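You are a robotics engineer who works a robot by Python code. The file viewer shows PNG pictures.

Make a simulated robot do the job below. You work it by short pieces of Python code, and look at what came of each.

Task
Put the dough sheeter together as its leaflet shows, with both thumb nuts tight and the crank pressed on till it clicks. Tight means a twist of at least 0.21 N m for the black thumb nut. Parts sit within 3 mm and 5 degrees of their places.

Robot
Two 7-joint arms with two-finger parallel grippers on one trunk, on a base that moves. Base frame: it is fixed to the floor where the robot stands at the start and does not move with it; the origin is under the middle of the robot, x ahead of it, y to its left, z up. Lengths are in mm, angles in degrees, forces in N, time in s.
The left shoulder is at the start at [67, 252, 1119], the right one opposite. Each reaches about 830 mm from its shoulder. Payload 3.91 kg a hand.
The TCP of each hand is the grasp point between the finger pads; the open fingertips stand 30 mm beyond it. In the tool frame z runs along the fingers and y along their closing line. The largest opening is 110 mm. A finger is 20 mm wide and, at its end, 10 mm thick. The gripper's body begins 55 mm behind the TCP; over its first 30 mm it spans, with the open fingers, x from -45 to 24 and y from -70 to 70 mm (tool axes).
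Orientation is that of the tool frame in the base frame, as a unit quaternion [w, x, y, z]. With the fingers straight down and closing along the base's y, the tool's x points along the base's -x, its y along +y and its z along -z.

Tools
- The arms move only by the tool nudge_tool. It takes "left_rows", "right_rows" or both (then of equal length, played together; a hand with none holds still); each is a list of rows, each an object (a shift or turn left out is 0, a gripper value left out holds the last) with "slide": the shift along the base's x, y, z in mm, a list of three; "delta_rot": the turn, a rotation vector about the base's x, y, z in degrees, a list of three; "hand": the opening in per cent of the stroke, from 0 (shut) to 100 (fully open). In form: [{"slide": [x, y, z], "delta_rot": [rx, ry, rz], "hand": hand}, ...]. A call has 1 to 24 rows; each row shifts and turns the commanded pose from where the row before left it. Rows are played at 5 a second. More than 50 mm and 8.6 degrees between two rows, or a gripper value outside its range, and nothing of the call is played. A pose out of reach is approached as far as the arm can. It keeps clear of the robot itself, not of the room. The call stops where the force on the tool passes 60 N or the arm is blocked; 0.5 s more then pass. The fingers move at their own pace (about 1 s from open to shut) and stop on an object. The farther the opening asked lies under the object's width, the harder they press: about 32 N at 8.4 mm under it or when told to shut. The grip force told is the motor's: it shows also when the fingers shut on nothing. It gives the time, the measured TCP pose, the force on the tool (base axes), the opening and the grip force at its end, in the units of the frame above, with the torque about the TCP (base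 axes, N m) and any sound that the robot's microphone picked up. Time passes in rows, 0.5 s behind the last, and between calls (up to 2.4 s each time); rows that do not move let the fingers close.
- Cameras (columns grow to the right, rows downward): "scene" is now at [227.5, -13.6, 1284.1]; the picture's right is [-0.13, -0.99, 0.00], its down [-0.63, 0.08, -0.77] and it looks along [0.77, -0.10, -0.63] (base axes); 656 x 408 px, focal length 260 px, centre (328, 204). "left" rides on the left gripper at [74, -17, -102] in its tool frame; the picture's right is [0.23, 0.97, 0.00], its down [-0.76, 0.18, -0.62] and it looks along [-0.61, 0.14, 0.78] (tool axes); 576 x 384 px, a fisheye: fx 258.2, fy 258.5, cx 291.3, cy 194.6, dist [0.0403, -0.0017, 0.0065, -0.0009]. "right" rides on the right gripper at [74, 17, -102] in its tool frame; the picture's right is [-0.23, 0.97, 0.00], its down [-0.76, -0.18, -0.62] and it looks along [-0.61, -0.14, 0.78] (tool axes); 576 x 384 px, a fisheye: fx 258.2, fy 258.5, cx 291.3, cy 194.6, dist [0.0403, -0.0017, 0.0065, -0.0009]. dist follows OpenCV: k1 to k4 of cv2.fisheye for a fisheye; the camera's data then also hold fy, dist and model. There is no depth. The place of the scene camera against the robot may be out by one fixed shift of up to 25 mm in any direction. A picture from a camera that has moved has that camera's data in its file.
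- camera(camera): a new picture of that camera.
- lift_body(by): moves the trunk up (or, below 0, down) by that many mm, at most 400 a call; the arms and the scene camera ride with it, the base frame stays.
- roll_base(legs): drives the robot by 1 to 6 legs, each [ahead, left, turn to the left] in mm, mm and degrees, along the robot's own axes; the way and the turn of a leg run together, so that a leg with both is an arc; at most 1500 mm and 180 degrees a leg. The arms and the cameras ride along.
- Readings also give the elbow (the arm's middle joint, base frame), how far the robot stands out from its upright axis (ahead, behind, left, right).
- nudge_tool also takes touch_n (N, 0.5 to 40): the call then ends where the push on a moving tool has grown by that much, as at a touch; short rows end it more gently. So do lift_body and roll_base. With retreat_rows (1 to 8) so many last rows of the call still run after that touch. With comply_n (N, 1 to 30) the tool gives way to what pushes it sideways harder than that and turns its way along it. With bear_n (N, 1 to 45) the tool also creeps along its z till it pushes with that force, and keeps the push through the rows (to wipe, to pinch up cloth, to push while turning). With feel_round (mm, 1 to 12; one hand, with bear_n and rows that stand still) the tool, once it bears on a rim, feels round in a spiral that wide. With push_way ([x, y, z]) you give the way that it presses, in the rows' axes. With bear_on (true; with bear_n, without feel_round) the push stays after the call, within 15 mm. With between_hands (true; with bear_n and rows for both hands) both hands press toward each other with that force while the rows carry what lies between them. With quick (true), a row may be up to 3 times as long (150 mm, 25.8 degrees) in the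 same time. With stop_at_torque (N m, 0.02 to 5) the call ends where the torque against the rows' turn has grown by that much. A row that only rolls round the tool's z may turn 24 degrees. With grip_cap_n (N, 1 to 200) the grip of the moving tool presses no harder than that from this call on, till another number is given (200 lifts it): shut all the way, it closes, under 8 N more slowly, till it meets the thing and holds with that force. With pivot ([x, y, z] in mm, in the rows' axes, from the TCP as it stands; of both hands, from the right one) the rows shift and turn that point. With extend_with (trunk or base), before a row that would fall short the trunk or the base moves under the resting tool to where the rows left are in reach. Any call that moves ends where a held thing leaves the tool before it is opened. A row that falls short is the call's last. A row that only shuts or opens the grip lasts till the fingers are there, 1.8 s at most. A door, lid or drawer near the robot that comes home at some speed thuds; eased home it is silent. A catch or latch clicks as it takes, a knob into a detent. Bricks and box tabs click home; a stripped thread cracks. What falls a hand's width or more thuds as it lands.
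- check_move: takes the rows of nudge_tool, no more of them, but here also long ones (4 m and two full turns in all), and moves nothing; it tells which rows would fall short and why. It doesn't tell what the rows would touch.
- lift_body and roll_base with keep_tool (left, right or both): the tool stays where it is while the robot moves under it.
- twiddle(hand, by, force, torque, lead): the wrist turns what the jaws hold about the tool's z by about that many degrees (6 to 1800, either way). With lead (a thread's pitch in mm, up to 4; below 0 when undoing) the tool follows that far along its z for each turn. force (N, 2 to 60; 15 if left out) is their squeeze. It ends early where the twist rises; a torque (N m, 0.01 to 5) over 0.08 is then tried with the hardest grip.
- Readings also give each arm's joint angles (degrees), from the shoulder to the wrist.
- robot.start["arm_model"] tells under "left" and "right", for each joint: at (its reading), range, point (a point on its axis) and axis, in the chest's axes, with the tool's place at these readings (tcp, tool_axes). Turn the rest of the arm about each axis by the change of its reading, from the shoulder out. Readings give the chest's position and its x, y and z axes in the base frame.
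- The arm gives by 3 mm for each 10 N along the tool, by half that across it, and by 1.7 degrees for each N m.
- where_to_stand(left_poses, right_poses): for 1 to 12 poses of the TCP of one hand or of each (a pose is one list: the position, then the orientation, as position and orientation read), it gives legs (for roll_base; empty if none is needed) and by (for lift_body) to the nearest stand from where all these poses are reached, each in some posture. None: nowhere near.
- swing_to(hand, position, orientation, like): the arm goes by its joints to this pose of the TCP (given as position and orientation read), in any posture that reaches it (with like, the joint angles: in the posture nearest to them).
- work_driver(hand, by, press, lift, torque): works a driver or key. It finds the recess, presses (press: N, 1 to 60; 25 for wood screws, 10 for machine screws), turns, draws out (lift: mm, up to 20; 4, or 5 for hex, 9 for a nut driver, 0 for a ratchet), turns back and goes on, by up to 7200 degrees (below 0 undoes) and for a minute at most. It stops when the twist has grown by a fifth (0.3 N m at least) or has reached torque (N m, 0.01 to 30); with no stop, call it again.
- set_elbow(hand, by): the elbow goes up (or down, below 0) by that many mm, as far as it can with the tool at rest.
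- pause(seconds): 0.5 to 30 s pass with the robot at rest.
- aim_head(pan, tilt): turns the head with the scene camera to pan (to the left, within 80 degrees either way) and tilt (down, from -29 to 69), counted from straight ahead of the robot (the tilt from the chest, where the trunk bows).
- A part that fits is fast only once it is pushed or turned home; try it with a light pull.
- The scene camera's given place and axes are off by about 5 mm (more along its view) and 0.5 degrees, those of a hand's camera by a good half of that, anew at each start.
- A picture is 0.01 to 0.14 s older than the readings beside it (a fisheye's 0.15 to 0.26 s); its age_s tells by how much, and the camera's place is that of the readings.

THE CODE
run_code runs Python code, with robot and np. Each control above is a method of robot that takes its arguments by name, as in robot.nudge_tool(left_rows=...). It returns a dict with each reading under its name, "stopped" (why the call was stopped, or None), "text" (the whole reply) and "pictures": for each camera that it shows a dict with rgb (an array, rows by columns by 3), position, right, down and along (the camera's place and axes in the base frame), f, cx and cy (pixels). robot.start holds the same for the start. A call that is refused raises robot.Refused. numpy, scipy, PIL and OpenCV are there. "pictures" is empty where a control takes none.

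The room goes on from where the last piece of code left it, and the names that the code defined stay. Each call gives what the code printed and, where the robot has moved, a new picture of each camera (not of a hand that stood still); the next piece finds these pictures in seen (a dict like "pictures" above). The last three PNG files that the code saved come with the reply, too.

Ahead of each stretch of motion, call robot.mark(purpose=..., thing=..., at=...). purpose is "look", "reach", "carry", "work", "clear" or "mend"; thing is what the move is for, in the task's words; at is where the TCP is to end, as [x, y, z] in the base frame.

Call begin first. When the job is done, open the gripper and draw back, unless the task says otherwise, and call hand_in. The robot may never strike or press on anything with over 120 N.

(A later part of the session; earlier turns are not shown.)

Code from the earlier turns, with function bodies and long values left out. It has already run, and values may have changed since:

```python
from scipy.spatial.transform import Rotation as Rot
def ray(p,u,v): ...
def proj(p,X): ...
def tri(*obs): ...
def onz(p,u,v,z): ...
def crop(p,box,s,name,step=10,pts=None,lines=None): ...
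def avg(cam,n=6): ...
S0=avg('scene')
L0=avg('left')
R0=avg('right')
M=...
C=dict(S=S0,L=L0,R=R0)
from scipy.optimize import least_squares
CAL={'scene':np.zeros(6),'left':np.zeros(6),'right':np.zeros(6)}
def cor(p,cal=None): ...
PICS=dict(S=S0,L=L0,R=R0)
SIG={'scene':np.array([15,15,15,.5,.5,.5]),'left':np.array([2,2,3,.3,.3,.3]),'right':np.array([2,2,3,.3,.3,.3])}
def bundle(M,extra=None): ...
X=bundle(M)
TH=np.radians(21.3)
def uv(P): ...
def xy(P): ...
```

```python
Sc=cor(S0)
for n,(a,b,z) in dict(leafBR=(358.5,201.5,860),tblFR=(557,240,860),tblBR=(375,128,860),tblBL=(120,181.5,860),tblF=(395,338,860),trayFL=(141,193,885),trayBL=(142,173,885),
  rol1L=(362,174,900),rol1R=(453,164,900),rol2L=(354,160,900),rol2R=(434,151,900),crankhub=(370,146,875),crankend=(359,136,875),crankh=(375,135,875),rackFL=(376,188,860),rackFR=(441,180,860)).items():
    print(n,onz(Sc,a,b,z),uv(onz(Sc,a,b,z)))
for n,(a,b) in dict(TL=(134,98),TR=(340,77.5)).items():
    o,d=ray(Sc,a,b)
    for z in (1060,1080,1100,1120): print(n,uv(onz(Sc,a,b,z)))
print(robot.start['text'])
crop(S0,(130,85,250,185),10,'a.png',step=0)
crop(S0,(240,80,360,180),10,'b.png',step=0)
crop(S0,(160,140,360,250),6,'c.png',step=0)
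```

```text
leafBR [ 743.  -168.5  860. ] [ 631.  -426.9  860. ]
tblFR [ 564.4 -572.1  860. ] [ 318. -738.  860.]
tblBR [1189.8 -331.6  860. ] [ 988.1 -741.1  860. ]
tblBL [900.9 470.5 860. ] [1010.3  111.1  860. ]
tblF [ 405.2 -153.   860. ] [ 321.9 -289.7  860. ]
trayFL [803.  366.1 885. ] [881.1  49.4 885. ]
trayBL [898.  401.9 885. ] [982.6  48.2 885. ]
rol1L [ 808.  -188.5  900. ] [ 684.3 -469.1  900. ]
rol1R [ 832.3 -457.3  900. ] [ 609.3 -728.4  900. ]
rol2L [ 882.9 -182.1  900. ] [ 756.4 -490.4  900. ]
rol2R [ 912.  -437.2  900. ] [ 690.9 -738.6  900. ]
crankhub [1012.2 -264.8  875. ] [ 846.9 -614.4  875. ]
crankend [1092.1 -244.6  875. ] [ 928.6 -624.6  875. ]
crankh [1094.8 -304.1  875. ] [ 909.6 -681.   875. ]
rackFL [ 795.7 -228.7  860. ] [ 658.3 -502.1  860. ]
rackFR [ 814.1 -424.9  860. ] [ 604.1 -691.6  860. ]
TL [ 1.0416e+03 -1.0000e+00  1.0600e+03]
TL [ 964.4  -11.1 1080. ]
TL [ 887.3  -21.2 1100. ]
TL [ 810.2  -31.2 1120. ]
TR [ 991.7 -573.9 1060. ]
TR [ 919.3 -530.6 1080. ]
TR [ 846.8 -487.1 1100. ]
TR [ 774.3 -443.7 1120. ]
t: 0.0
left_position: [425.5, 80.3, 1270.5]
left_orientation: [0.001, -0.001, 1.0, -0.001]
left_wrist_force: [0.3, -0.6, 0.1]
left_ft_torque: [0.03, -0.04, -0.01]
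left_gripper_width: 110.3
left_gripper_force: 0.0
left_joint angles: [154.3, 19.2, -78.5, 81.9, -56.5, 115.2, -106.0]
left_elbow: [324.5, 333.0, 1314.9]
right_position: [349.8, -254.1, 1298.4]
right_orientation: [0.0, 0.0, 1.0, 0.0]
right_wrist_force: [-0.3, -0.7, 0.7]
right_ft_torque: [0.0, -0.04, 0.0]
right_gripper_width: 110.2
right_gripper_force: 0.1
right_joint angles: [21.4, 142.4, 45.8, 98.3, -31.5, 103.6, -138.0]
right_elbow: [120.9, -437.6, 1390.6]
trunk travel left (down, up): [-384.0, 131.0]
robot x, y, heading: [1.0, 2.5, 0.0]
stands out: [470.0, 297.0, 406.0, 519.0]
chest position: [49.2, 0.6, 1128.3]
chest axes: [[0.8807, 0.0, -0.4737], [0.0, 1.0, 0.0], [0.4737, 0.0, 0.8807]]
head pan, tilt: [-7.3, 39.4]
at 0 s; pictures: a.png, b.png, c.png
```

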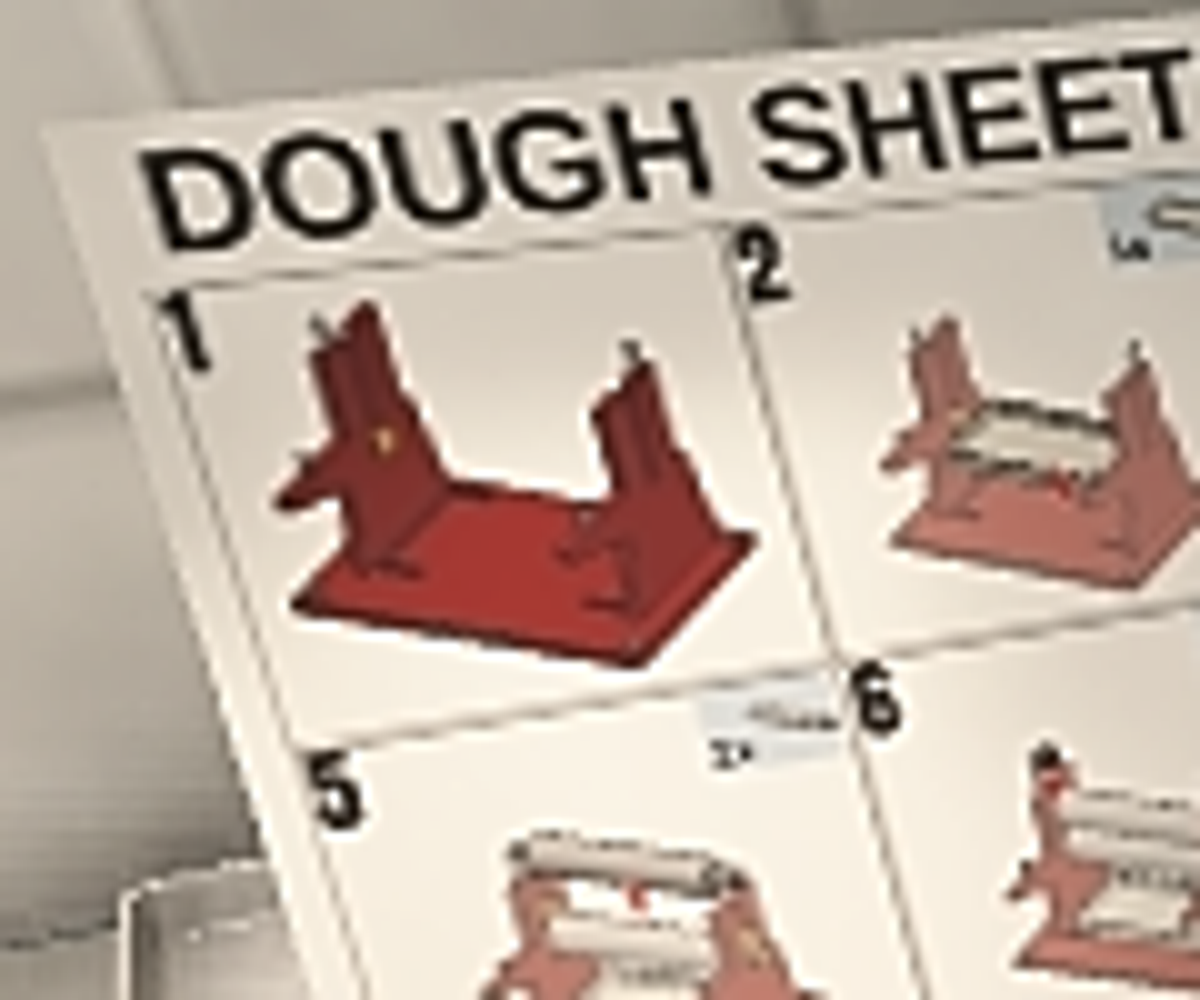

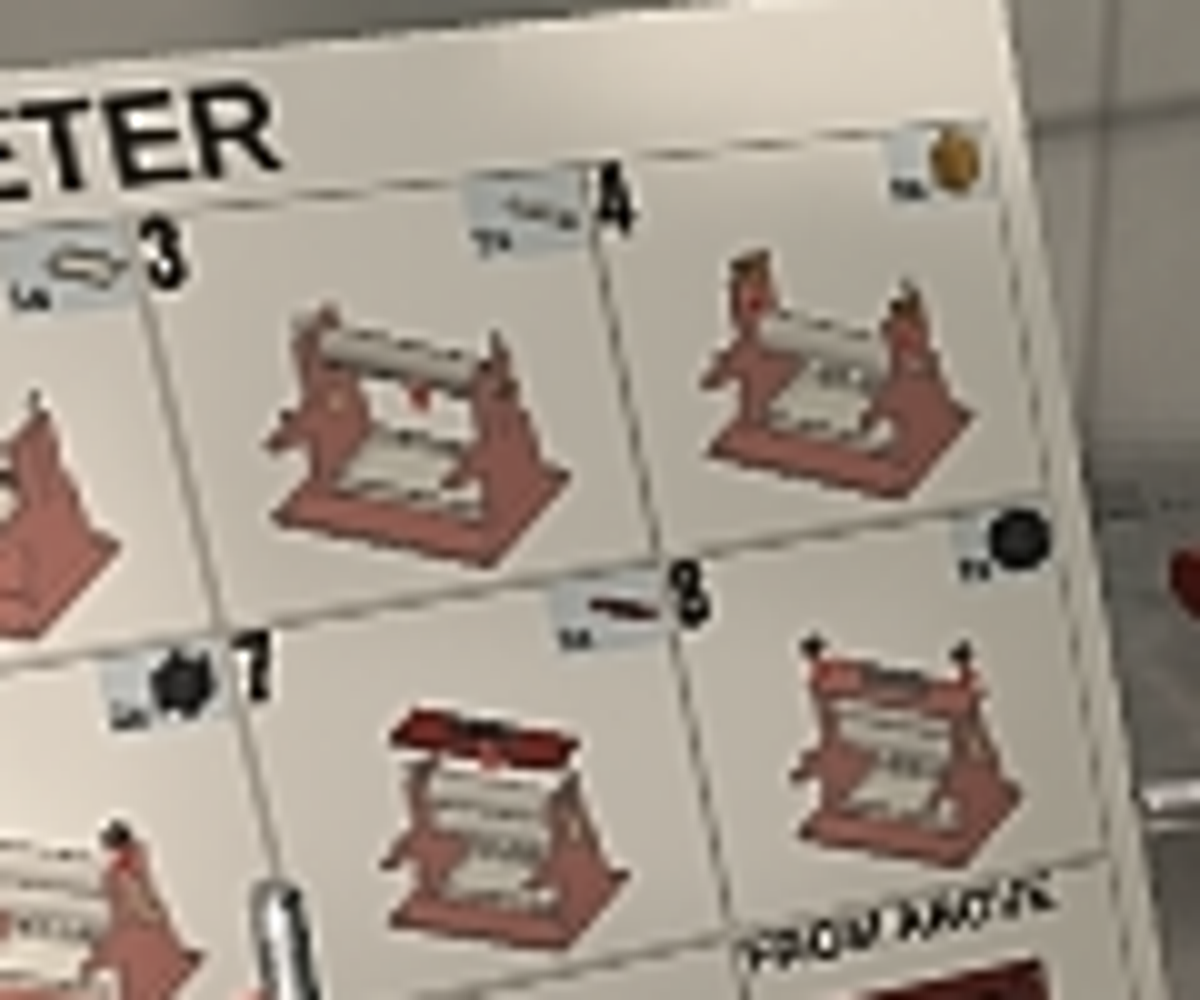

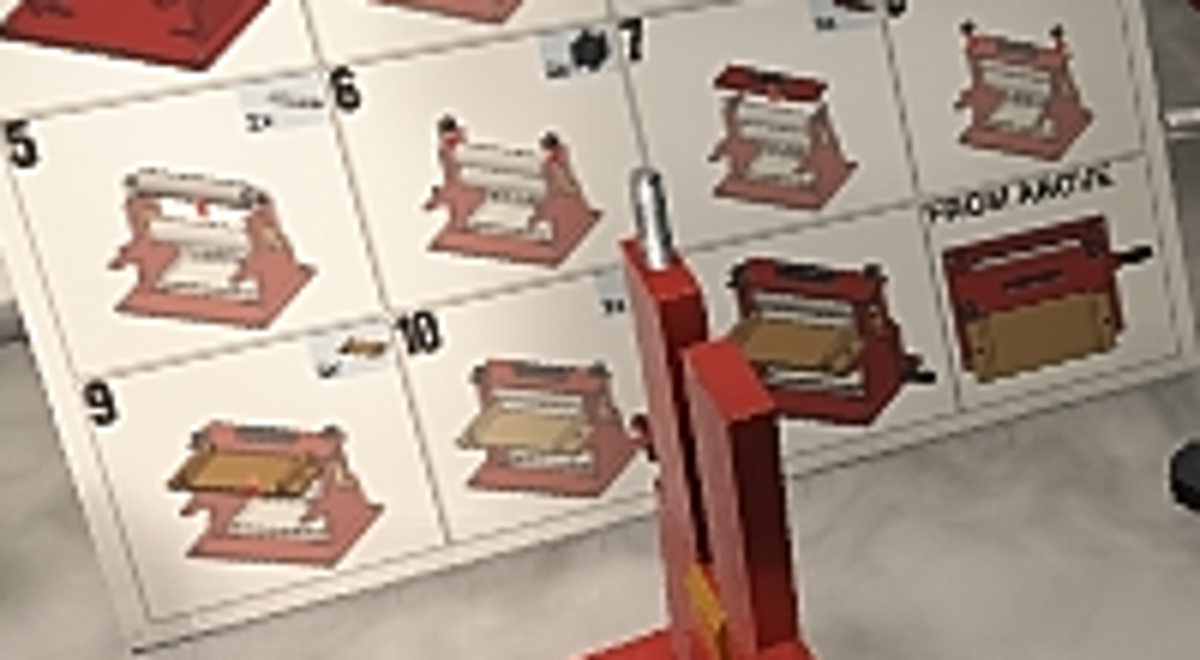

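```python
np.set_printoptions(suppress=True,precision=2)
def Q(R): q=R.as_quat(); return [float(q[3]),float(q[0]),float(q[1]),float(q[2])]
def RQ(q): return Rot.from_quat([q[1],q[2],q[3],q[0]])
DOWN=RQ([0,0,1,0])
def ori(yaw=0,pitch=0,roll=0):
    # table frame: yaw about z from 'closing along v'; pitch>0: fingers lean forward (+u); roll>0: fingers lean to +v
    return Rot.from_euler('z',TH)*Rot.from_euler('y',-pitch,degrees=True)*Rot.from_euler('x',roll,degrees=True)*Rot.from_euler('z',yaw,degrees=True)*DOWN
def pose(P,R): return [float(a) for a in xy(P)]+Q(R)
for P,R in [((930,40,890),ori()),((930,40,890),ori(0,20)),((930,40,890),ori(0,40)),((880,-50,890),ori(90)),((821,44,890),ori()),((725,33,890),ori())]:
    r=robot.where_to_stand(left_poses=[pose(P,R)]);print(P,r['text'])
for P,R in [((900,-300,890),ori(90)),((880,-620,890),ori()),((720,-600,900),ori(90))]:
    r=robot.where_to_stand(right_poses=[pose(P,R)]);print(P,r['text'])
```

```text
(930, 40, 890) legs: [[300.0, -75.0, 0.0], [0.0, 0.0, -15.0]]
by: 100.0
(930, 40, 890) legs: [[225.0, 0.0, 0.0]]
by: 0.0
(930, 40, 890) legs: [[150.0, 0.0, 0.0]]
by: -100.0
(880, -50, 890) legs: [[225.0, -75.0, 0.0], [0.0, 0.0, -15.0]]
by: 0.0
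(821, 44, 890) legs: [[225.0, 0.0, 0.0]]
by: 0.0
(725, 33, 890) legs: [[75.0, 0.0, 0.0]]
by: -100.0
(900, -300, 890) legs: [[225.0, 150.0, 0.0], [0.0, 0.0, 60.0]]
by: 100.0
(880, -620, 890) legs: [[300.0, -300.0, 0.0], [0.0, 0.0, 60.0]]
by: 0.0
(720, -600, 900) legs: [[300.0, -75.0, 0.0], [0.0, 0.0, 15.0]]
by: 0.0
at 0 s; pictures: scene
```

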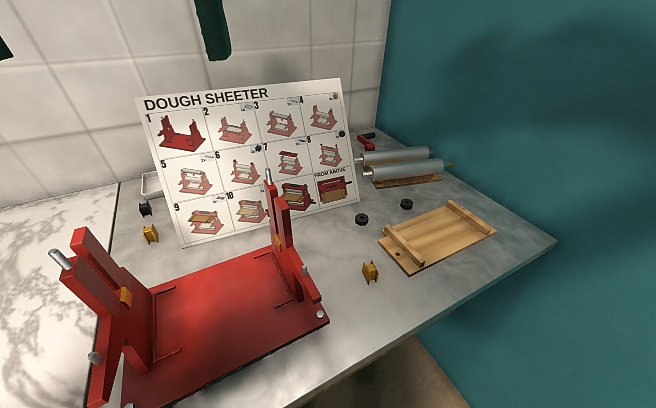

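```python
robot.mark(purpose='look',thing='room above and under the table',at=robot.start['left_position'])
r=robot.aim_head(pan=22,tilt=10); print(r['text'])
S1=avg('scene',3);S1['cam']='scene';crop(S1,(0,0,656,408),2,'a.png',step=0)
r=robot.aim_head(pan=10,tilt=62); print(r['text'])
S2=avg('scene',4);S2['cam']='scene';crop(S2,(0,0,656,408),2,'b.png',step=0)
```

```text
t: 1.3
left_position: [425.5, 80.3, 1270.5]
left_orientation: [0.001, -0.001, 1.0, -0.001]
left_wrist_force: [0.3, -0.3, 0.6]
left_ft_torque: [0.0, 0.02, -0.01]
left_gripper_width: 110.3
left_gripper_force: 0.1
left_joint angles: [154.3, 19.2, -78.5, 81.9, -56.5, 115.2, -106.0]
left_elbow: [324.5, 333.0, 1314.9]
right_position: [349.8, -254.1, 1298.4]
right_orientation: [0.0, 0.0, 1.0, 0.0]
right_wrist_force: [0.5, 0.1, 0.1]
right_ft_torque: [0.0, -0.02, -0.01]
right_gripper_width: 110.2
right_gripper_force: 0.0
right_joint angles: [21.4, 142.4, 45.8, 98.3, -31.5, 103.6, -138.0]
right_elbow: [120.9, -437.6, 1390.6]
trunk travel left (down, up): [-384.0, 131.0]
robot x, y, heading: [1.0, 2.5, 0.0]
stands out: [470.0, 297.0, 406.0, 519.0]
chest position: [49.2, 0.6, 1128.3]
chest axes: [[0.8807, 0.0, -0.4737], [0.0, 1.0, 0.0], [0.4737, 0.0, 0.8807]]
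head pan, tilt: [21.9, 9.9]
t: 2.9
left_position: [425.5, 80.3, 1270.5]
left_orientation: [0.001, -0.001, 1.0, -0.001]
left_wrist_force: [-0.7, -0.8, 0.3]
left_ft_torque: [0.0, 0.02, -0.01]
left_gripper_width: 110.3
left_gripper_force: 0.0
left_joint angles: [154.3, 19.2, -78.5, 81.9, -56.5, 115.2, -106.0]
left_elbow: [324.5, 333.0, 1314.9]
right_position: [349.8, -254.1, 1298.4]
right_orientation: [0.0, 0.0, 1.0, 0.0]
right_wrist_force: [-0.1, 0.3, -0.1]
right_ft_torque: [-0.03, 0.01, 0.01]
right_gripper_width: 110.2
right_gripper_force: 0.1
right_joint angles: [21.4, 142.4, 45.8, 98.3, -31.5, 103.6, -138.0]
right_elbow: [120.9, -437.6, 1390.6]
trunk travel left (down, up): [-384.0, 131.0]
robot x, y, heading: [1.0, 2.5, 0.0]
stands out: [470.0, 297.0, 406.0, 519.0]
chest position: [49.2, 0.6, 1128.3]
chest axes: [[0.8807, 0.0, -0.4737], [0.0, 1.0, 0.0], [0.4737, 0.0, 0.8807]]
head pan, tilt: [11.9, 53.7]
cut short: leg 1
at 3 s; pictures: scene, a.png, b.png
```

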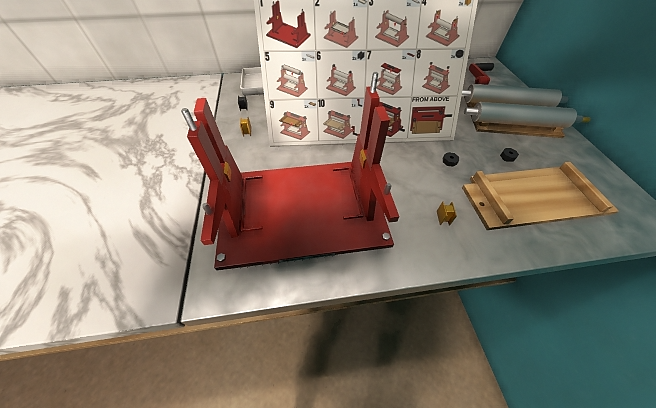

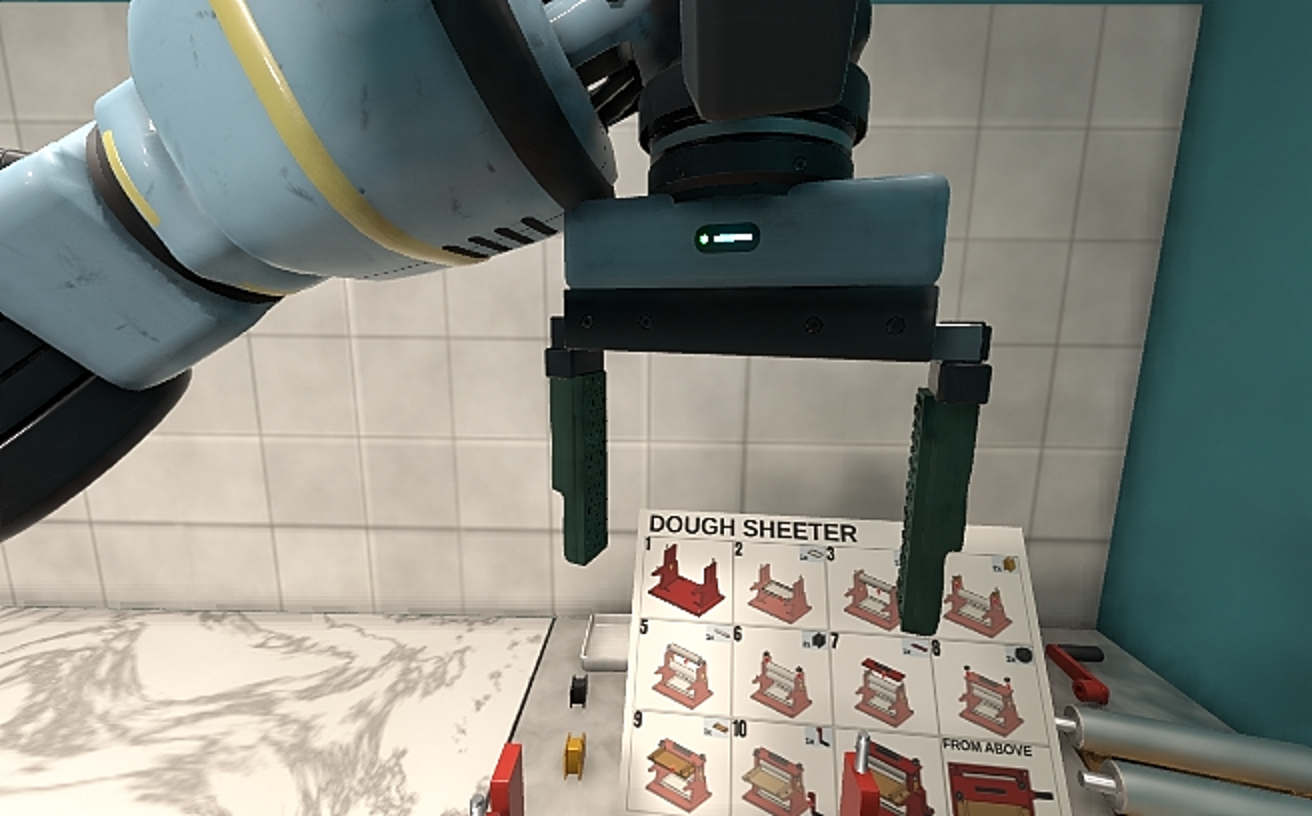

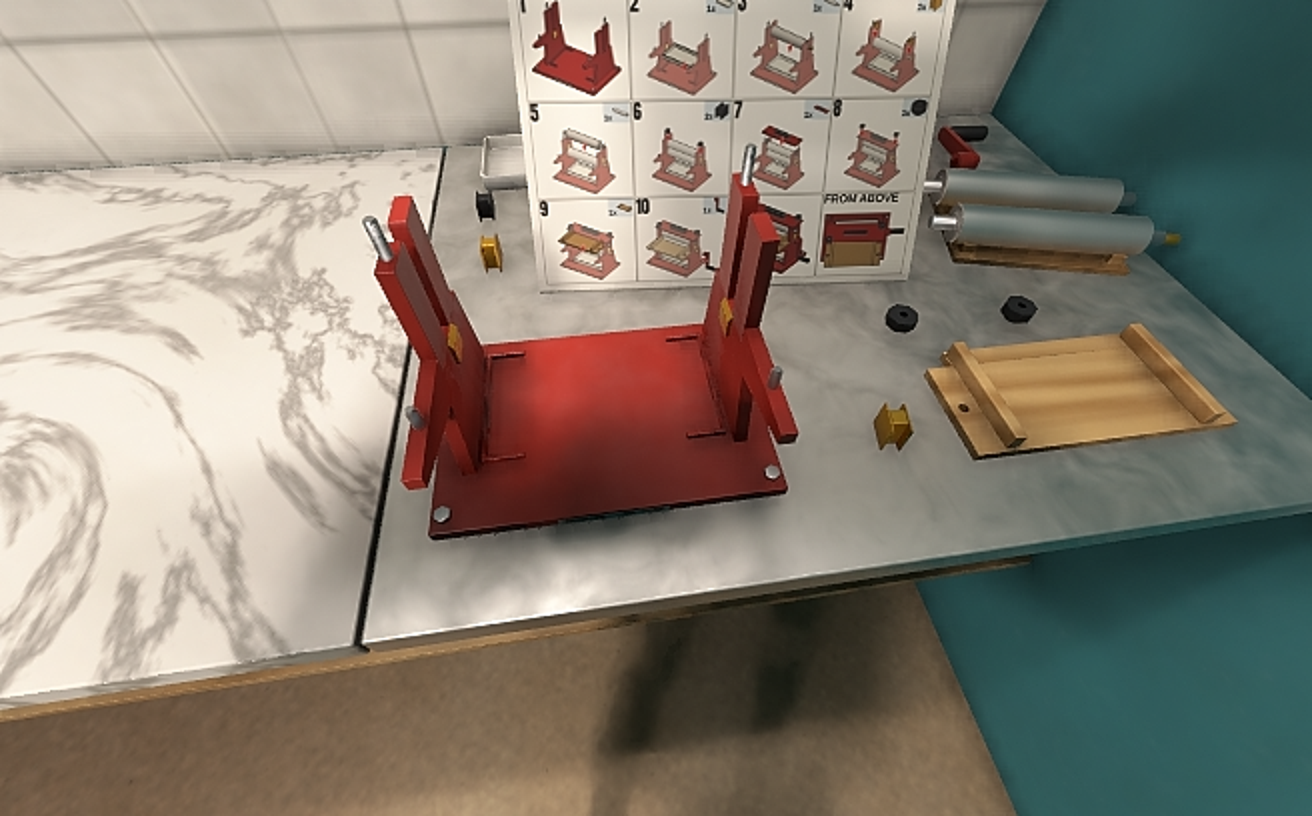

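```python
import time
def wts(**k):
    r=robot.where_to_stand(**k)
    legs=r.get('legs')
    if legs is None: return None
    p=np.zeros(2);h=0
    for l in legs:
        p=p+np.array(l[:2]);h+=l[2]
    return uv([p[0],p[1],0])[:2],round(h-np.degrees(TH),1),r['by']
t=time.time()
for u_ in (950,1000,1050,1100,1150,1200,1300):
    print(u_,wts(left_poses=[pose((u_,200,1000),ori())]),round(time.time()-t,1))
print(tri((cor(S2),515,280),(cor(R0),242,131)), uv(tri((cor(S2),515,280),(cor(R0),242,131))[0]))
print(uv(onz(cor(S2),458,292,0)),uv(onz(cor(S2),508,407,0)),uv(S2['position']))
crop(R0,(0,0,576,250),2.4,'a.png',step=0)
crop(L0,(0,0,576,250),2.4,'b.png',step=0)
crop(S1,(280,245,560,408),5,'c.png',step=0)
```

```text
950 (array([264.1,  58. ]), np.float64(-36.3), 100.0) 0.7
1000 (array([264.1,  58. ]), np.float64(-36.3), 100.0) 1.3
1050 None 2.1
1100 None 2.8
1150 None 3.4
1200 None 4.0
1300 None 4.6
(array([ 666.9, -543.9,  396.7]), [3.3, 3.3]) [ 423.8 -749.   396.7]
[ 505.5 -759.3   -0. ] [  66.6 -752.3    0. ] [ 201.8  -58.6 1259.3]
at 3 s; pictures: scene, a.png, b.png, c.png
```

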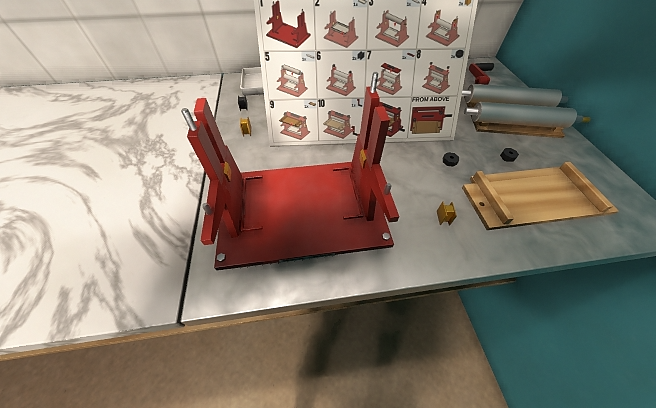

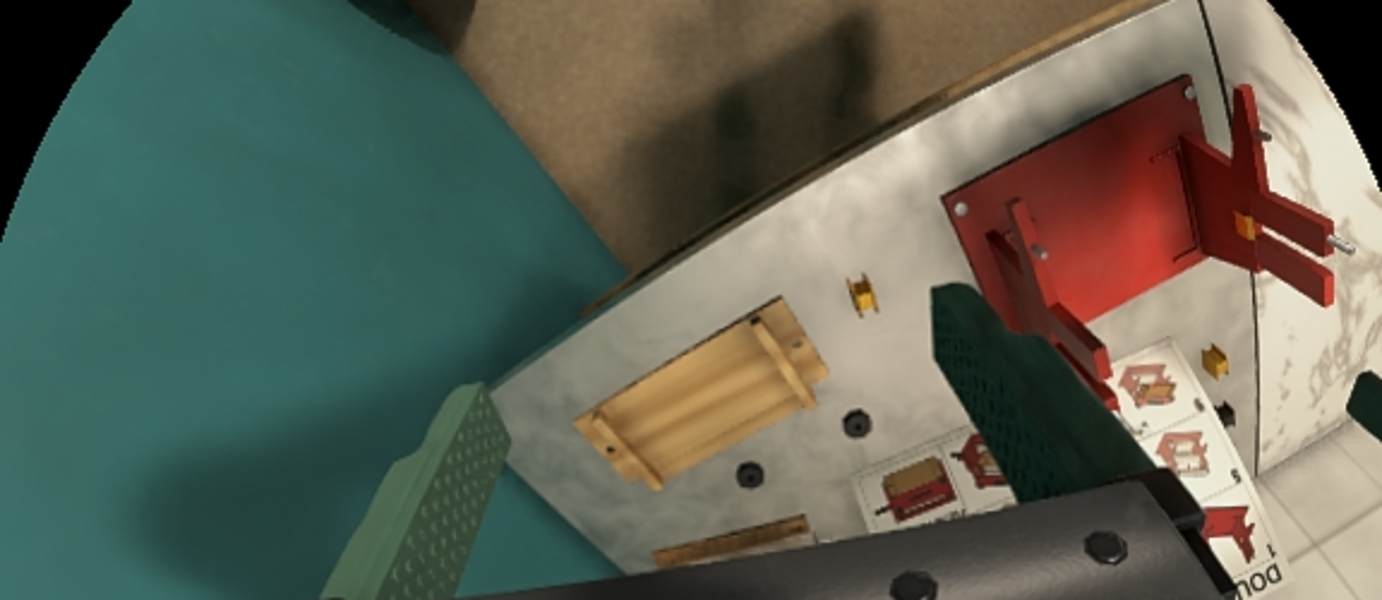

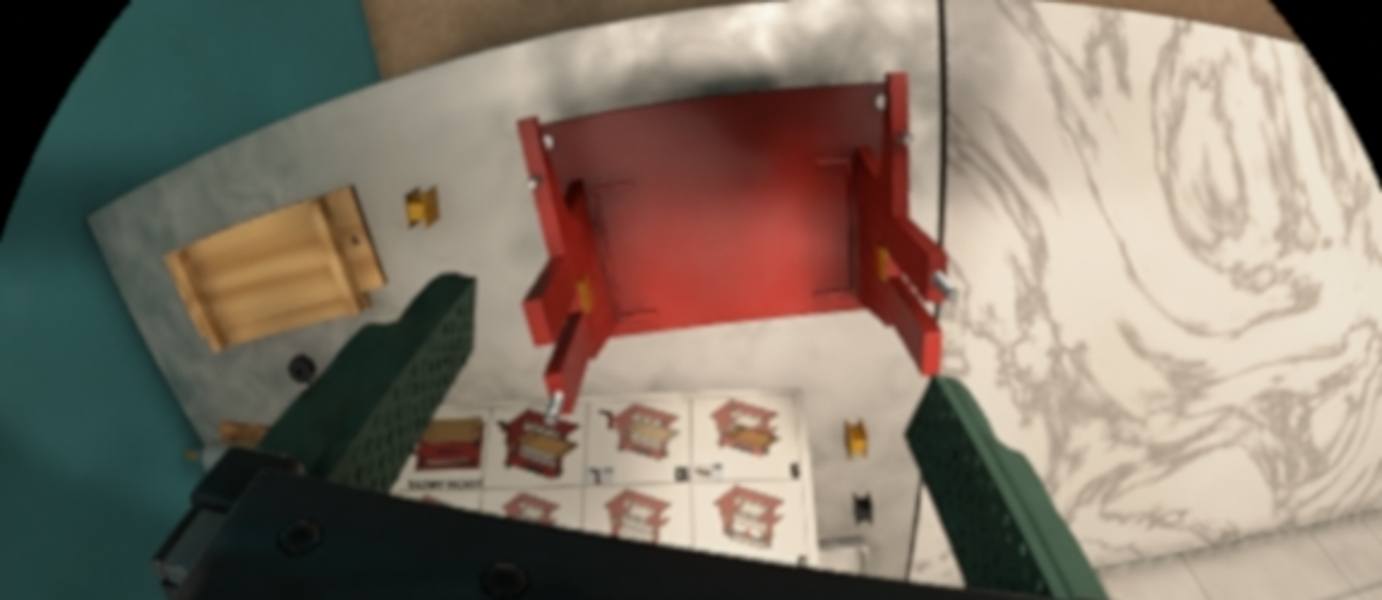

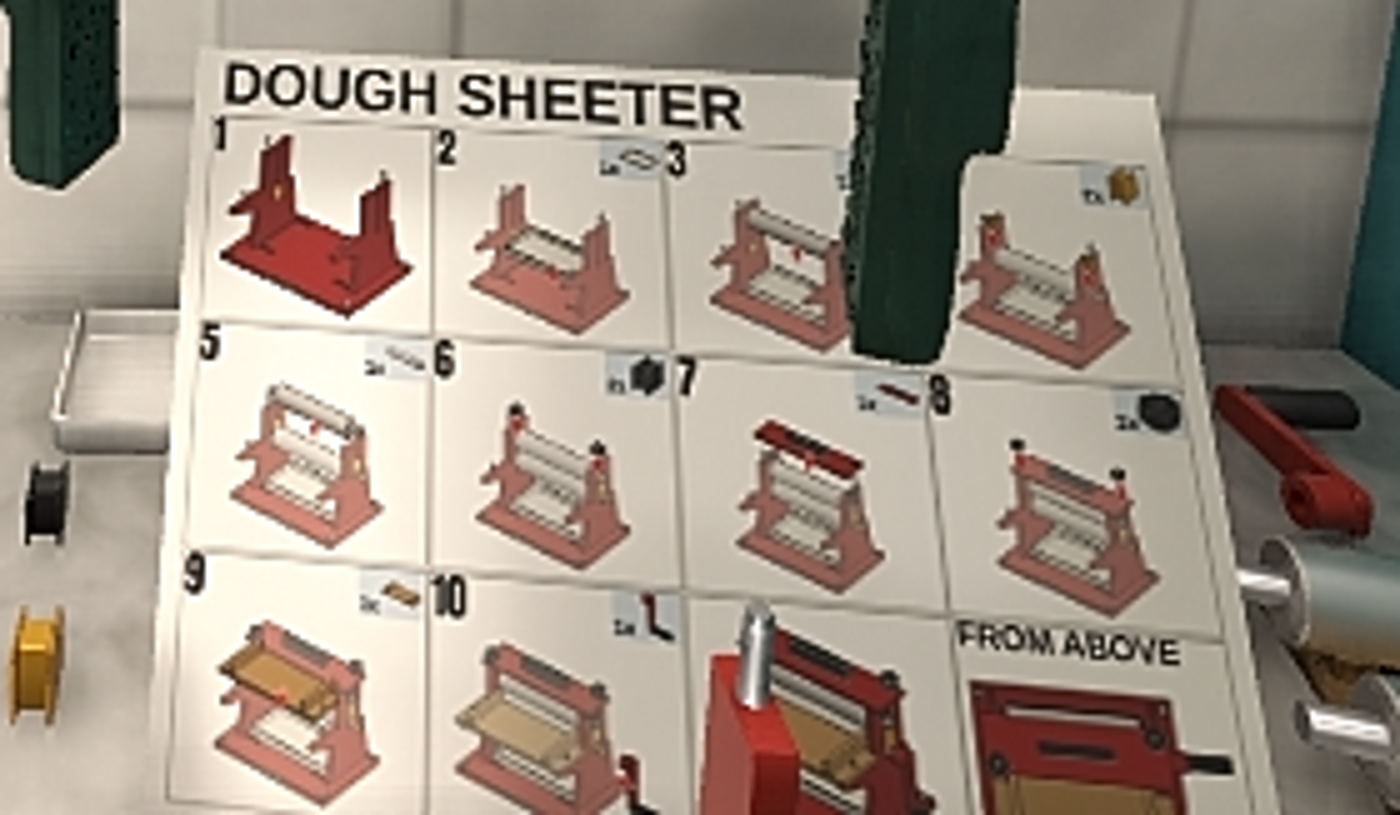

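```python
AM=robot.start['arm_model']
def rotm(ax,a):
    x,y,z=ax;K=np.array([[0,-z,y],[z,0,-x],[-y,x,0]]);return np.eye(3)+np.sin(a)*K+(1-np.cos(a))*K@K
AMn={h:dict(at=np.array(m['at']),pt=np.array(m['point']),ax=np.array(m['axis'])/np.linalg.norm(m['axis'],axis=1)[:,None],tcp=np.array(m['tcp']),ta=np.array(m['tool_axes']).T,rng=np.array(m['range'])) for h,m in AM.items()}
def fk(h,q):
    m=AMn[h];R=np.eye(3);t=np.zeros(3);pts=[]
    for i in range(7):
        pts.append(R@m['pt'][i]+t)
        Ri=rotm(m['ax'][i],np.radians(q[i]-m['at'][i]));ti=m['pt'][i]-Ri@m['pt'][i]
        t=R@ti+t;R=R@Ri
    return R@m['tcp']+t,R@m['ta'],np.array(pts)
ST=robot.start
def chest(st=None):
    st=st or ST
    return np.array(st['chest position']),np.array(st['chest axes']).T
cp,cR=chest()
for h in ('left','right'):
    p,R,pts=fk(h,ST[h+'_joint angles']);print(cp+cR@p,(cR@R).round(2),(pts@cR.T+cp).round())
for z in (1200,1400,1500,1550):
  for u_ in (700,800,900,950):
    print(z,u_,wts(left_poses=[pose((u_,200,z-190),ori())],right_poses=[pose((u_,-300,z-190),ori())]))
```

```text
[ 424.24   80.89 1269.94] [[-1. -0.  0.]
 [-0.  1.  0.]
 [-0.  0. -1.]] [[  67.  183. 1119.]
 [  67.  253. 1119.]
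 [ 143.  285. 1174.]
 [ 325.  334. 1314.]
 [ 372.  262. 1371.]
 [ 424.   81. 1460.]
 [ 424.   81. 1405.]]
[ 348.61 -253.52 1297.79] [[-1.  0. -0.]
 [ 0.  1. -0.]
 [ 0. -0. -1.]] [[  67. -181. 1119.]
 [  67. -251. 1119.]
 [  76. -312. 1197.]
 [ 121. -437. 1391.]
 [ 198. -389. 1439.]
 [ 349. -253. 1488.]
 [ 349. -253. 1433.]]
1200 700 (array([167. ,  15.4]), np.float64(-6.3), 0.0)
1200 800 (array([264.1,  58. ]), np.float64(-6.3), 0.0)
1200 900 (array([264.1,  58. ]), np.float64(-6.3), 0.0)
1200 950 None
1400 700 (array([236.9, -11.9]), np.float64(-6.3), 0.0)
1400 800 (array([ 279.5, -109. ]), np.float64(-6.3), 100.0)
1400 900 None
1400 950 None
1500 700 (array([ 279.5, -109. ]), np.float64(-6.3), 100.0)
1500 800 (array([ 279.5, -109. ]), np.float64(-6.3), 100.0)
1500 900 None
1500 950 None
1550 700 (array([ 279.5, -109. ]), np.float64(-6.3), 100.0)
1550 800 None
1550 900 None
1550 950 None
at 3 s; pictures: scene
```

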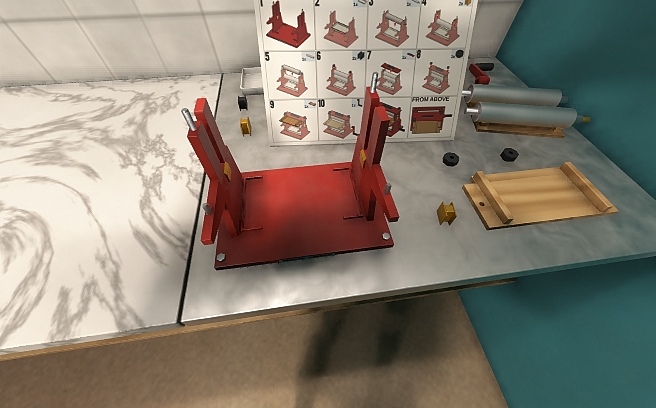

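```python
for z in (0,100,200,300):
    print(z,[onz(cor(R0),a,b,z) for a,b in ((185,22),(148,0),(172,0))])
im=np.clip(R0['rgb'].astype(float)*2.5,0,255).astype(np.uint8)
crop(im,(110,0,240,60),9,'a.png')
print(robot.check_move(left_rows=[{'slide':[100,100,-100]}])['text'])
```

```text
0 [array([ 133.3, -764.6,    0. ]), array([ -62.7, -921.1,    0. ]), array([  -5. , -793.2,    0. ])]
100 [array([ 143.5, -726.9,  100. ]), array([ -38.5, -872.2,  100. ]), array([  15.2, -753.4,  100. ])]
200 [array([ 153.8, -689.2,  200. ]), array([ -14.2, -823.4,  200. ]), array([  35.3, -713.7,  200. ])]
300 [array([ 164. , -651.5,  300. ]), array([  10. , -774.5,  300. ]), array([  55.4, -674. ,  300. ])]
every row is in reach
at 3 s; pictures: scene, a.png
```

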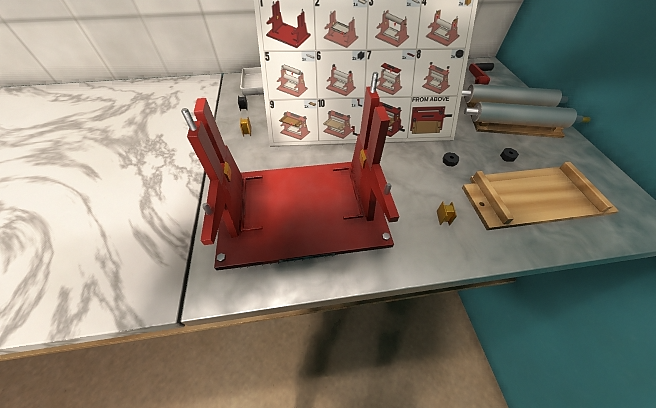

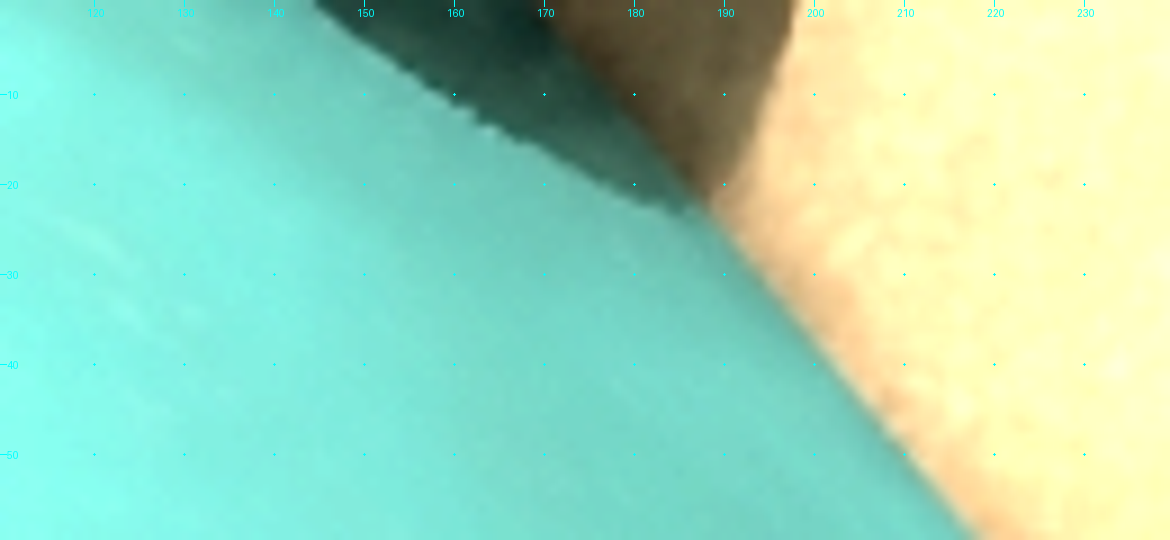

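```python
def chest_at(bu,bv,head,lift=0):
    Rz=Rot.from_euler('z',TH+np.radians(head)).as_matrix()
    c0=np.array([48.2,-1.9,1128.3+lift]);R0_=np.array(robot.start['chest axes']).T
    return xy([bu,bv,0])+Rz@c0,Rz@R0_
def ik(h,P,R,ch,q0,elb=None,w=0.02):
    cp,cR=ch;m=AMn[h];Pc=cR.T@(np.array(P)-cp);Rc=cR.T@R.as_matrix()
    def f(q):
        p,Rr,pts=fk(h,q)
        r=[p-Pc,Rot.from_matrix(Rr@Rc.T).as_rotvec()*300,(q-q0)*w]
        if elb is not None: r.append([((cp+cR@pts[3])[2]-elb)*0.05])
        return np.concatenate(r)
    s=least_squares(f,np.clip(q0,m['rng'][:,0]+1,m['rng'][:,1]-1),bounds=(m['rng'][:,0],m['rng'][:,1]),max_nfev=60)
    p,Rr,pts=fk(h,s.x)
    return s.x,np.linalg.norm(s.fun[:6]),pts@cR.T+cp
LEAF=np.array([np.array([671,-17.5,860])+a*np.array([-40,-409.5,0])+b*np.array([139,-13.5,260]) for a in np.linspace(0,1,60) for b in np.linspace(0,1,40)])
def segd(A,B,PP):
    d=B-A;t=np.clip((PP-A)@d/(d@d),0,1);return np.linalg.norm(PP-(A+t[:,None]*d),axis=1).min()
q0=np.array(ST['left_joint angles'])
for b in [(150,0,-30,131),(200,0,-30,131),(150,0,-45,131),(200,100,-45,131),(200,100,-45,0),(250,100,-45,131),(150,100,-45,131)]:
  for roll in (0,-15,-30):
    q,e,pts=ik('left',xy((881,-45,905)),ori(-90,0,roll),chest_at(*b),q0,1400)
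    E,W=uv(pts[3]),uv(pts[5])
    print(b,roll,q.round(),round(e,1),E,W,round(segd(E,W,LEAF)))
```

```text
(150, 0, -30, 131) 0 [ 132.   29. -147.   85.  -93.   38. -172.] 118.3 [ 662.3  159.9 1294.9] [ 761.   -34.6 1076.5] 22
(150, 0, -30, 131) -15 [ 131.   34. -147.   87.  -97.   23. -172.] 109.4 [ 663.7  193.8 1289.3] [ 768.3    4.3 1069.2] 35
(150, 0, -30, 131) -30 [ 129.   39. -147.   87. -101.    7. -172.] 102.6 [ 662.9  222.5 1275.8] [ 774.7   43.  1051.1] 70
(200, 0, -30, 131) 0 [ 133.   29. -147.   91.  -91.   39. -172.] 91.6 [ 711.2  162.4 1303.7] [ 788.4  -37.5 1081.6] 2
(200, 0, -30, 131) -15 [ 133.   35. -147.   93.  -96.   25. -172.] 83.6 [ 712.4  200.4 1297.2] [ 795.1    3.2 1074.6] 33
(200, 0, -30, 131) -30 [ 131.   41. -147.   94. -102.    9. -172.] 77.7 [ 711.   232.8 1282.5] [ 800.9   43.3 1056.1] 75
(150, 0, -45, 131) 0 [ 135.   53. -147.   94. -100.   45. -172.] 98.1 [ 704.1  161.7 1286.2] [ 784.   -51.3 1077.7] 3
(150, 0, -45, 131) -15 [ 135.   60. -147.   96. -105.   30. -172.] 94.7 [ 699.3  199.3 1276.6] [ 787.5  -10.9 1068.5] 18
(150, 0, -45, 131) -30 [ 132.   65. -147.   95. -110.   13. -172.] 92.0 [ 692.6  228.5 1262. ] [ 791.1   30.6 1046.6] 61
(200, 100, -45, 131) 0 [ 132.   41. -142.   90.  -90.   47. -172.] 71.7 [ 753.3  192.4 1287.5] [ 809.2  -36.3 1087.9] 9
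(200, 100, -45, 131) -15 [ 134.   46. -147.   93.  -93.   29. -172.] 62.5 [ 754.7  221.9 1292.9] [ 816.7    7.1 1080. ] 44
(200, 100, -45, 131) -30 [ 132.   52. -147.   95.  -98.   13. -172.] 55.4 [ 755.3  256.  1278.7] [ 823.5   48.  1061.1] 87
(200, 100, -45, 0) 0 [ 137.   51. -122.   97.  -89.   71. -172.] 83.1 [ 752.1  244.3 1177.4] [ 802.8  -45.6 1084.5] 5
(200, 100, -45, 0) -15 [ 147.   54. -137.  102.  -89.   48. -172.] 77.9 [ 744.1  273.8 1201.9] [ 804.5   -0.8 1074.7] 33
(200, 100, -45, 0) -30 [ 152.   58. -147.  106.  -93.   29. -172.] 72.3 [ 738.5  301.2 1204.5] [ 808.7   40.6 1054.7] 75
(250, 100, -45, 131) 0 [ 131.   43. -138.   94.  -90.   50. -172.] 44.4 [ 804.4  199.4 1283.4] [ 836.8  -40.3 1091.7] 29
(250, 100, -45, 131) -15 [ 136.   46. -147.   99.  -92.   30. -172.] 36.5 [ 804.1  225.1 1297.8] [ 843.5    5.9 1084.2] 59
(250, 100, -45, 131) -30 [ 134.   53. -147.  100.  -98.   15. -172.] 30.2 [ 804.3  263.6 1282.1] [ 849.7   48.5 1065.4] 99
(150, 100, -45, 131) 0 [ 132.   40. -145.   85.  -90.   43. -172.] 98.9 [ 702.   184.2 1289.3] [ 781.4  -31.2 1083. ] 8
(150, 100, -45, 131) -15 [ 133.   45. -147.   88.  -94.   27. -172.] 88.6 [ 705.3  217.1 1286.8] [ 789.6    8.9 1075.2] 38
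(150, 100, -45, 131) -30 [ 131.   51. -147.   89.  -98.   11. -172.] 80.7 [ 706.3  247.4 1273.9] [ 797.    48.1 1056.4] 78
at 3 s; pictures: none, as the robot has not moved
```

```python
def ikS(h,P,R,ch,sw,q0=None):
    # sw: elbow swivel, 0 = up, 90 = outward, 180 = down
    cp,cR=ch;m=AMn[h];Sh=cp+cR@m['pt'][1];W=np.array(P)-R.as_matrix()[:,2]*190
    a=np.linalg.norm(m['pt'][3]-m['pt'][1]);b=np.linalg.norm(m['pt'][5]-m['pt'][3]);d=np.linalg.norm(W-Sh);n=(W-Sh)/d
    if d>a+b-0.2: return None,d,None,W
    x=(a*a+d*d-b*b)/(2*d);rr=np.sqrt(max(a*a-x*x,0))
    up=np.array([0,0,1.])-n*n[2];up/=np.linalg.norm(up);out=np.cross(up,n)*(1 if h=='left' else -1)
    E=Sh+n*x+rr*(np.cos(np.radians(sw))*up+np.sin(np.radians(sw))*out)
    Pc=cR.T@(np.array(P)-cp);Rc=cR.T@R.as_matrix();Ec=cR.T@(E-cp)
    q0=np.array(ST[h+'_joint angles']) if q0 is None else q0
    def f(q):
        p,Rr,pts=fk(h,q);return np.concatenate([p-Pc,Rot.from_matrix(Rr@Rc.T).as_rotvec()*300,pts[3]-Ec])
    s=least_squares(f,q0,max_nfev=40)
    return s.x,d,E,W
for yaw in (-90,0,90):
  for b in [(200,0,-30,131),(200,100,-45,131)]:
   for sw in (0,45,90,135):
    q,d,E,W=ikS('left',xy((881,-45,905)),ori(yaw,0,-15),chest_at(*b),sw)
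    if q is None: print(b,d);continue
    print(yaw,b,sw,q.round(),round(d),uv(E),uv(W),round(segd(uv(E),uv(W),LEAF)))
for h,P in (('left',(510,45,1070)),('right',(510,-185,1070))):
  for yaw in (0,):
   for sw in (0,45,90,135):
    q,d,E,W=ikS(h,xy(P),ori(yaw),chest_at(0,-70,0,131),sw)
    print(h,yaw,sw,q.round(),round(d),uv(E),uv(W))
```

```text
-90 (200, 0, -30, 131) 0 [ 136.   10. -183.   72.   26.   33. -272.] 554 [ 689.4   73.1 1320.5] [ 881.     4.2 1088.5] 61
-90 (200, 0, -30, 131) 45 [ 128.   34. -142.   72.  -48.   39. -226.] 554 [ 715.3  186.  1274.9] [ 881.     4.2 1088.5] 77
-90 (200, 0, -30, 131) 90 [  99.   44.  -86.   72.  -92.   64. -215.] 554 [ 699.9  242.2 1164.9] [ 881.     4.2 1088.5] 82
-90 (200, 0, -30, 131) 135 [  72.   31.  -32.   72. -126.   89. -223.] 554 [ 652.3  208.7 1054.8] [ 881.     4.2 1088.5] 81
-90 (200, 100, -45, 131) 0 [ 139.   18. -187.   78.   30.   28. -269.] 535 [ 713.3   87.  1334. ] [ 881.     4.2 1088.5] 66
-90 (200, 100, -45, 131) 45 [ 132.   44. -146.   78.  -54.   35. -214.] 535 [ 754.9  206.7 1284.4] [ 881.     4.2 1088.5] 81
-90 (200, 100, -45, 131) 90 [  94.   55.  -80.   78.  -95.   63. -204.] 535 [ 744.   270.1 1164.6] [ 881.     4.2 1088.5] 85
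-90 (200, 100, -45, 131) 135 [  64.   37.  -22.   78. -128.   90. -215.] 535 [ 687.   240.2 1044.7] [ 881.     4.2 1088.5] 84
0 (200, 0, -30, 131) 0 [ 136.   10. -183.   72.   26.   33. -182.] 554 [ 689.4   73.1 1320.5] [ 881.     4.2 1088.5] 61
0 (200, 0, -30, 131) 45 [ 128.   34. -142.   72.  -48.   39. -136.] 554 [ 715.3  186.  1274.9] [ 881.     4.2 1088.5] 77
0 (200, 0, -30, 131) 90 [  99.   44.  -86.   72.  -92.   64. -125.] 554 [ 699.9  242.2 1164.9] [ 881.     4.2 1088.5] 82
0 (200, 0, -30, 131) 135 [  72.   31.  -32.   72. -126.   89. -133.] 554 [ 652.3  208.7 1054.8] [ 881.     4.2 1088.5] 81
0 (200, 100, -45, 131) 0 [ 139.   18. -187.   78.   29.   28. -179.] 535 [ 713.3   87.  1334. ] [ 881.     4.2 1088.5] 66
0 (200, 100, -45, 131) 45 [ 132.   44. -146.   78.  -54.   35. -124.] 535 [ 754.9  206.7 1284.4] [ 881.     4.2 1088.5] 81
0 (200, 100, -45, 131) 90 [  94.   55.  -80.   78.  -95.   63. -114.] 535 [ 744.   270.1 1164.6] [ 881.     4.2 1088.5] 85
0 (200, 100, -45, 131) 135 [  64.   37.  -22.   78. -128.   90. -125.] 535 [ 687.   240.2 1044.7] [ 881.     4.2 1088.5] 84
90 (200, 0, -30, 131) 0 [ 136.   10. -183.   72.   26.   33.  -92.] 554 [ 689.4   73.1 1320.5] [ 881.     4.2 1088.5] 61
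90 (200, 0, -30, 131) 45 [ 128.   34. -142.   72.  -48.   39.  -46.] 554 [ 715.3  186.  1274.9] [ 881.     4.2 1088.5] 77
90 (200, 0, -30, 131) 90 [ 99.  44. -86.  72. -92.  64. -35.] 554 [ 699.9  242.2 1164.9] [ 881.     4.2 1088.5] 82
90 (200, 0, -30, 131) 135 [  72.   31.  -32.   72. -126.   89.  -43.] 554 [ 652.3  208.7 1054.8] [ 881.     4.2 1088.5] 81
90 (200, 100, -45, 131) 0 [ 139.   18. -187.   78.   29.   28.  -89.] 535 [ 713.3   87.  1334. ] [ 881.     4.2 1088.5] 66
90 (200, 100, -45, 131) 45 [ 132.   44. -146.   78.  -54.   35.  -34.] 535 [ 754.9  206.7 1284.4] [ 881.     4.2 1088.5] 81
90 (200, 100, -45, 131) 90 [ 94.  55. -80.  78. -95.  63. -24.] 535 [ 744.   270.1 1164.6] [ 881.     4.2 1088.5] 85
90 (200, 100, -45, 131) 135 [  64.   37.  -22.   78. -128.   90.  -35.] 535 [ 687.   240.2 1044.7] [ 881.     4.2 1088.5] 84
left 0 0 [ 168.  -11. -167.   98.    0.   40. -163.] 464 [ 300.2  108.8 1477.1] [ 510.   45. 1260.]
left 0 45 [ 152.   17. -135.   98.  -57.   57. -122.] 464 [ 347.2  258.5 1412.2] [ 510.   45. 1260.]
left 0 90 [ 119.   30.  -90.   98.  -89.   91. -112.] 464 [ 369.4  319.7 1255.3] [ 510.   45. 1260.]
left 0 135 [  87.   17.  -45.   98. -121.  125. -121.] 464 [ 353.8  256.5 1098.4] [ 510.   45. 1260.]
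right 0 0 [ -13.  192.   13.   98.    0.   40. -163.] 466 [ 300.  -250.7 1476.6] [ 510. -185. 1260.]
right 0 45 [ -28.  163.   46.   98.  -57.   57. -122.] 466 [ 348.1 -399.6 1411.8] [ 510. -185. 1260.]
right 0 90 [ -61.  151.   90.   98.  -89.   91. -111.] 466 [ 370.7 -460.4 1255.3] [ 510. -185. 1260.]
right 0 135 [ -93.  164.  135.   98. -121.  124. -121.] 466 [ 354.6 -397.6 1098.8] [ 510. -185. 1260.]
at 3 s; pictures: none, as the robot has not moved
```

```python
def cur(h,st=None):
    st=st or ST
    return np.array(st[h+'_position'],float),RQ(st[h+'_orientation'])
def chk(h,wps):
    p,R=cur(h);rows=[]
    for P,R2 in wps:
        rows.append({'slide':[float(a) for a in np.array(P)-p],'delta_rot':[float(a) for a in (R2*R.inv()).as_rotvec(degrees=True)]});p,R=np.array(P),R2
    return robot.check_move(**{h+'_rows':rows})['text']
Rz=lambda a:Rot.from_euler('z',a,degrees=True)
for z in (900,800,700,600,500):
    wps=[((400,100,1000),Rz(60)*DOWN),((400,0,z),Rz(180)*DOWN)]+[((x,0,z),Rz(180)*DOWN) for x in range(360,-60,-20)]
    print(z,chk('left',wps))
```

```text
900 left hand would fall short: row 11, 12, 13, 14, 15, 16, 17, 18, 19, 20, 21, 22, 23 (row 11: the arm would meet the robot's body; short by 4.0 mm and 0.0 degrees; the last pose is in reach with the trunk moved by -300.0 mm; with extend_with the robot looks for a place from which the rows are in reach)
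800 left hand would fall short: row 14, 15, 16, 17, 18, 19, 20, 21, 22, 23 (row 14: the arm would meet the robot's body; short by 10.0 mm and 0.0 degrees; no clear posture reaches the last pose from here; it does with the base 100.0 mm ahead and 0.0 to the left and the trunk moved by -300.0; with extend_with the robot looks for a place from which the rows are in reach)
700 left hand would fall short: row 17, 18, 19, 20, 21, 22, 23 (row 17: the arm would meet the robot's body; short by 17.0 mm and 0.0 degrees; no clear posture reaches the last pose from here; it does with the base -200.0 mm ahead and 0.0 to the left; with extend_with the robot looks for a place from which the rows are in reach)
600 left hand would fall short: row 19, 20, 21, 22, 23 (row 19: the arm would meet the robot's body; short by 17.0 mm and 0.0 degrees; no clear posture reaches the last pose from here; it does with the base -100.0 mm ahead and 0.0 to the left; with extend_with the robot looks for a place from which the rows are in reach)
500 left hand would fall short: row 15, 16, 17, 18, 19, 20, 21, 22, 23 (row 15: the arm would meet the robot's body; short by 10.0 mm and 0.0 degrees; no clear posture reaches the last pose from here; it does with the base -200.0 mm ahead and 0.0 to the left; with extend_with the robot looks for a place from which the rows are in reach)
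at 3 s; pictures: scene
```

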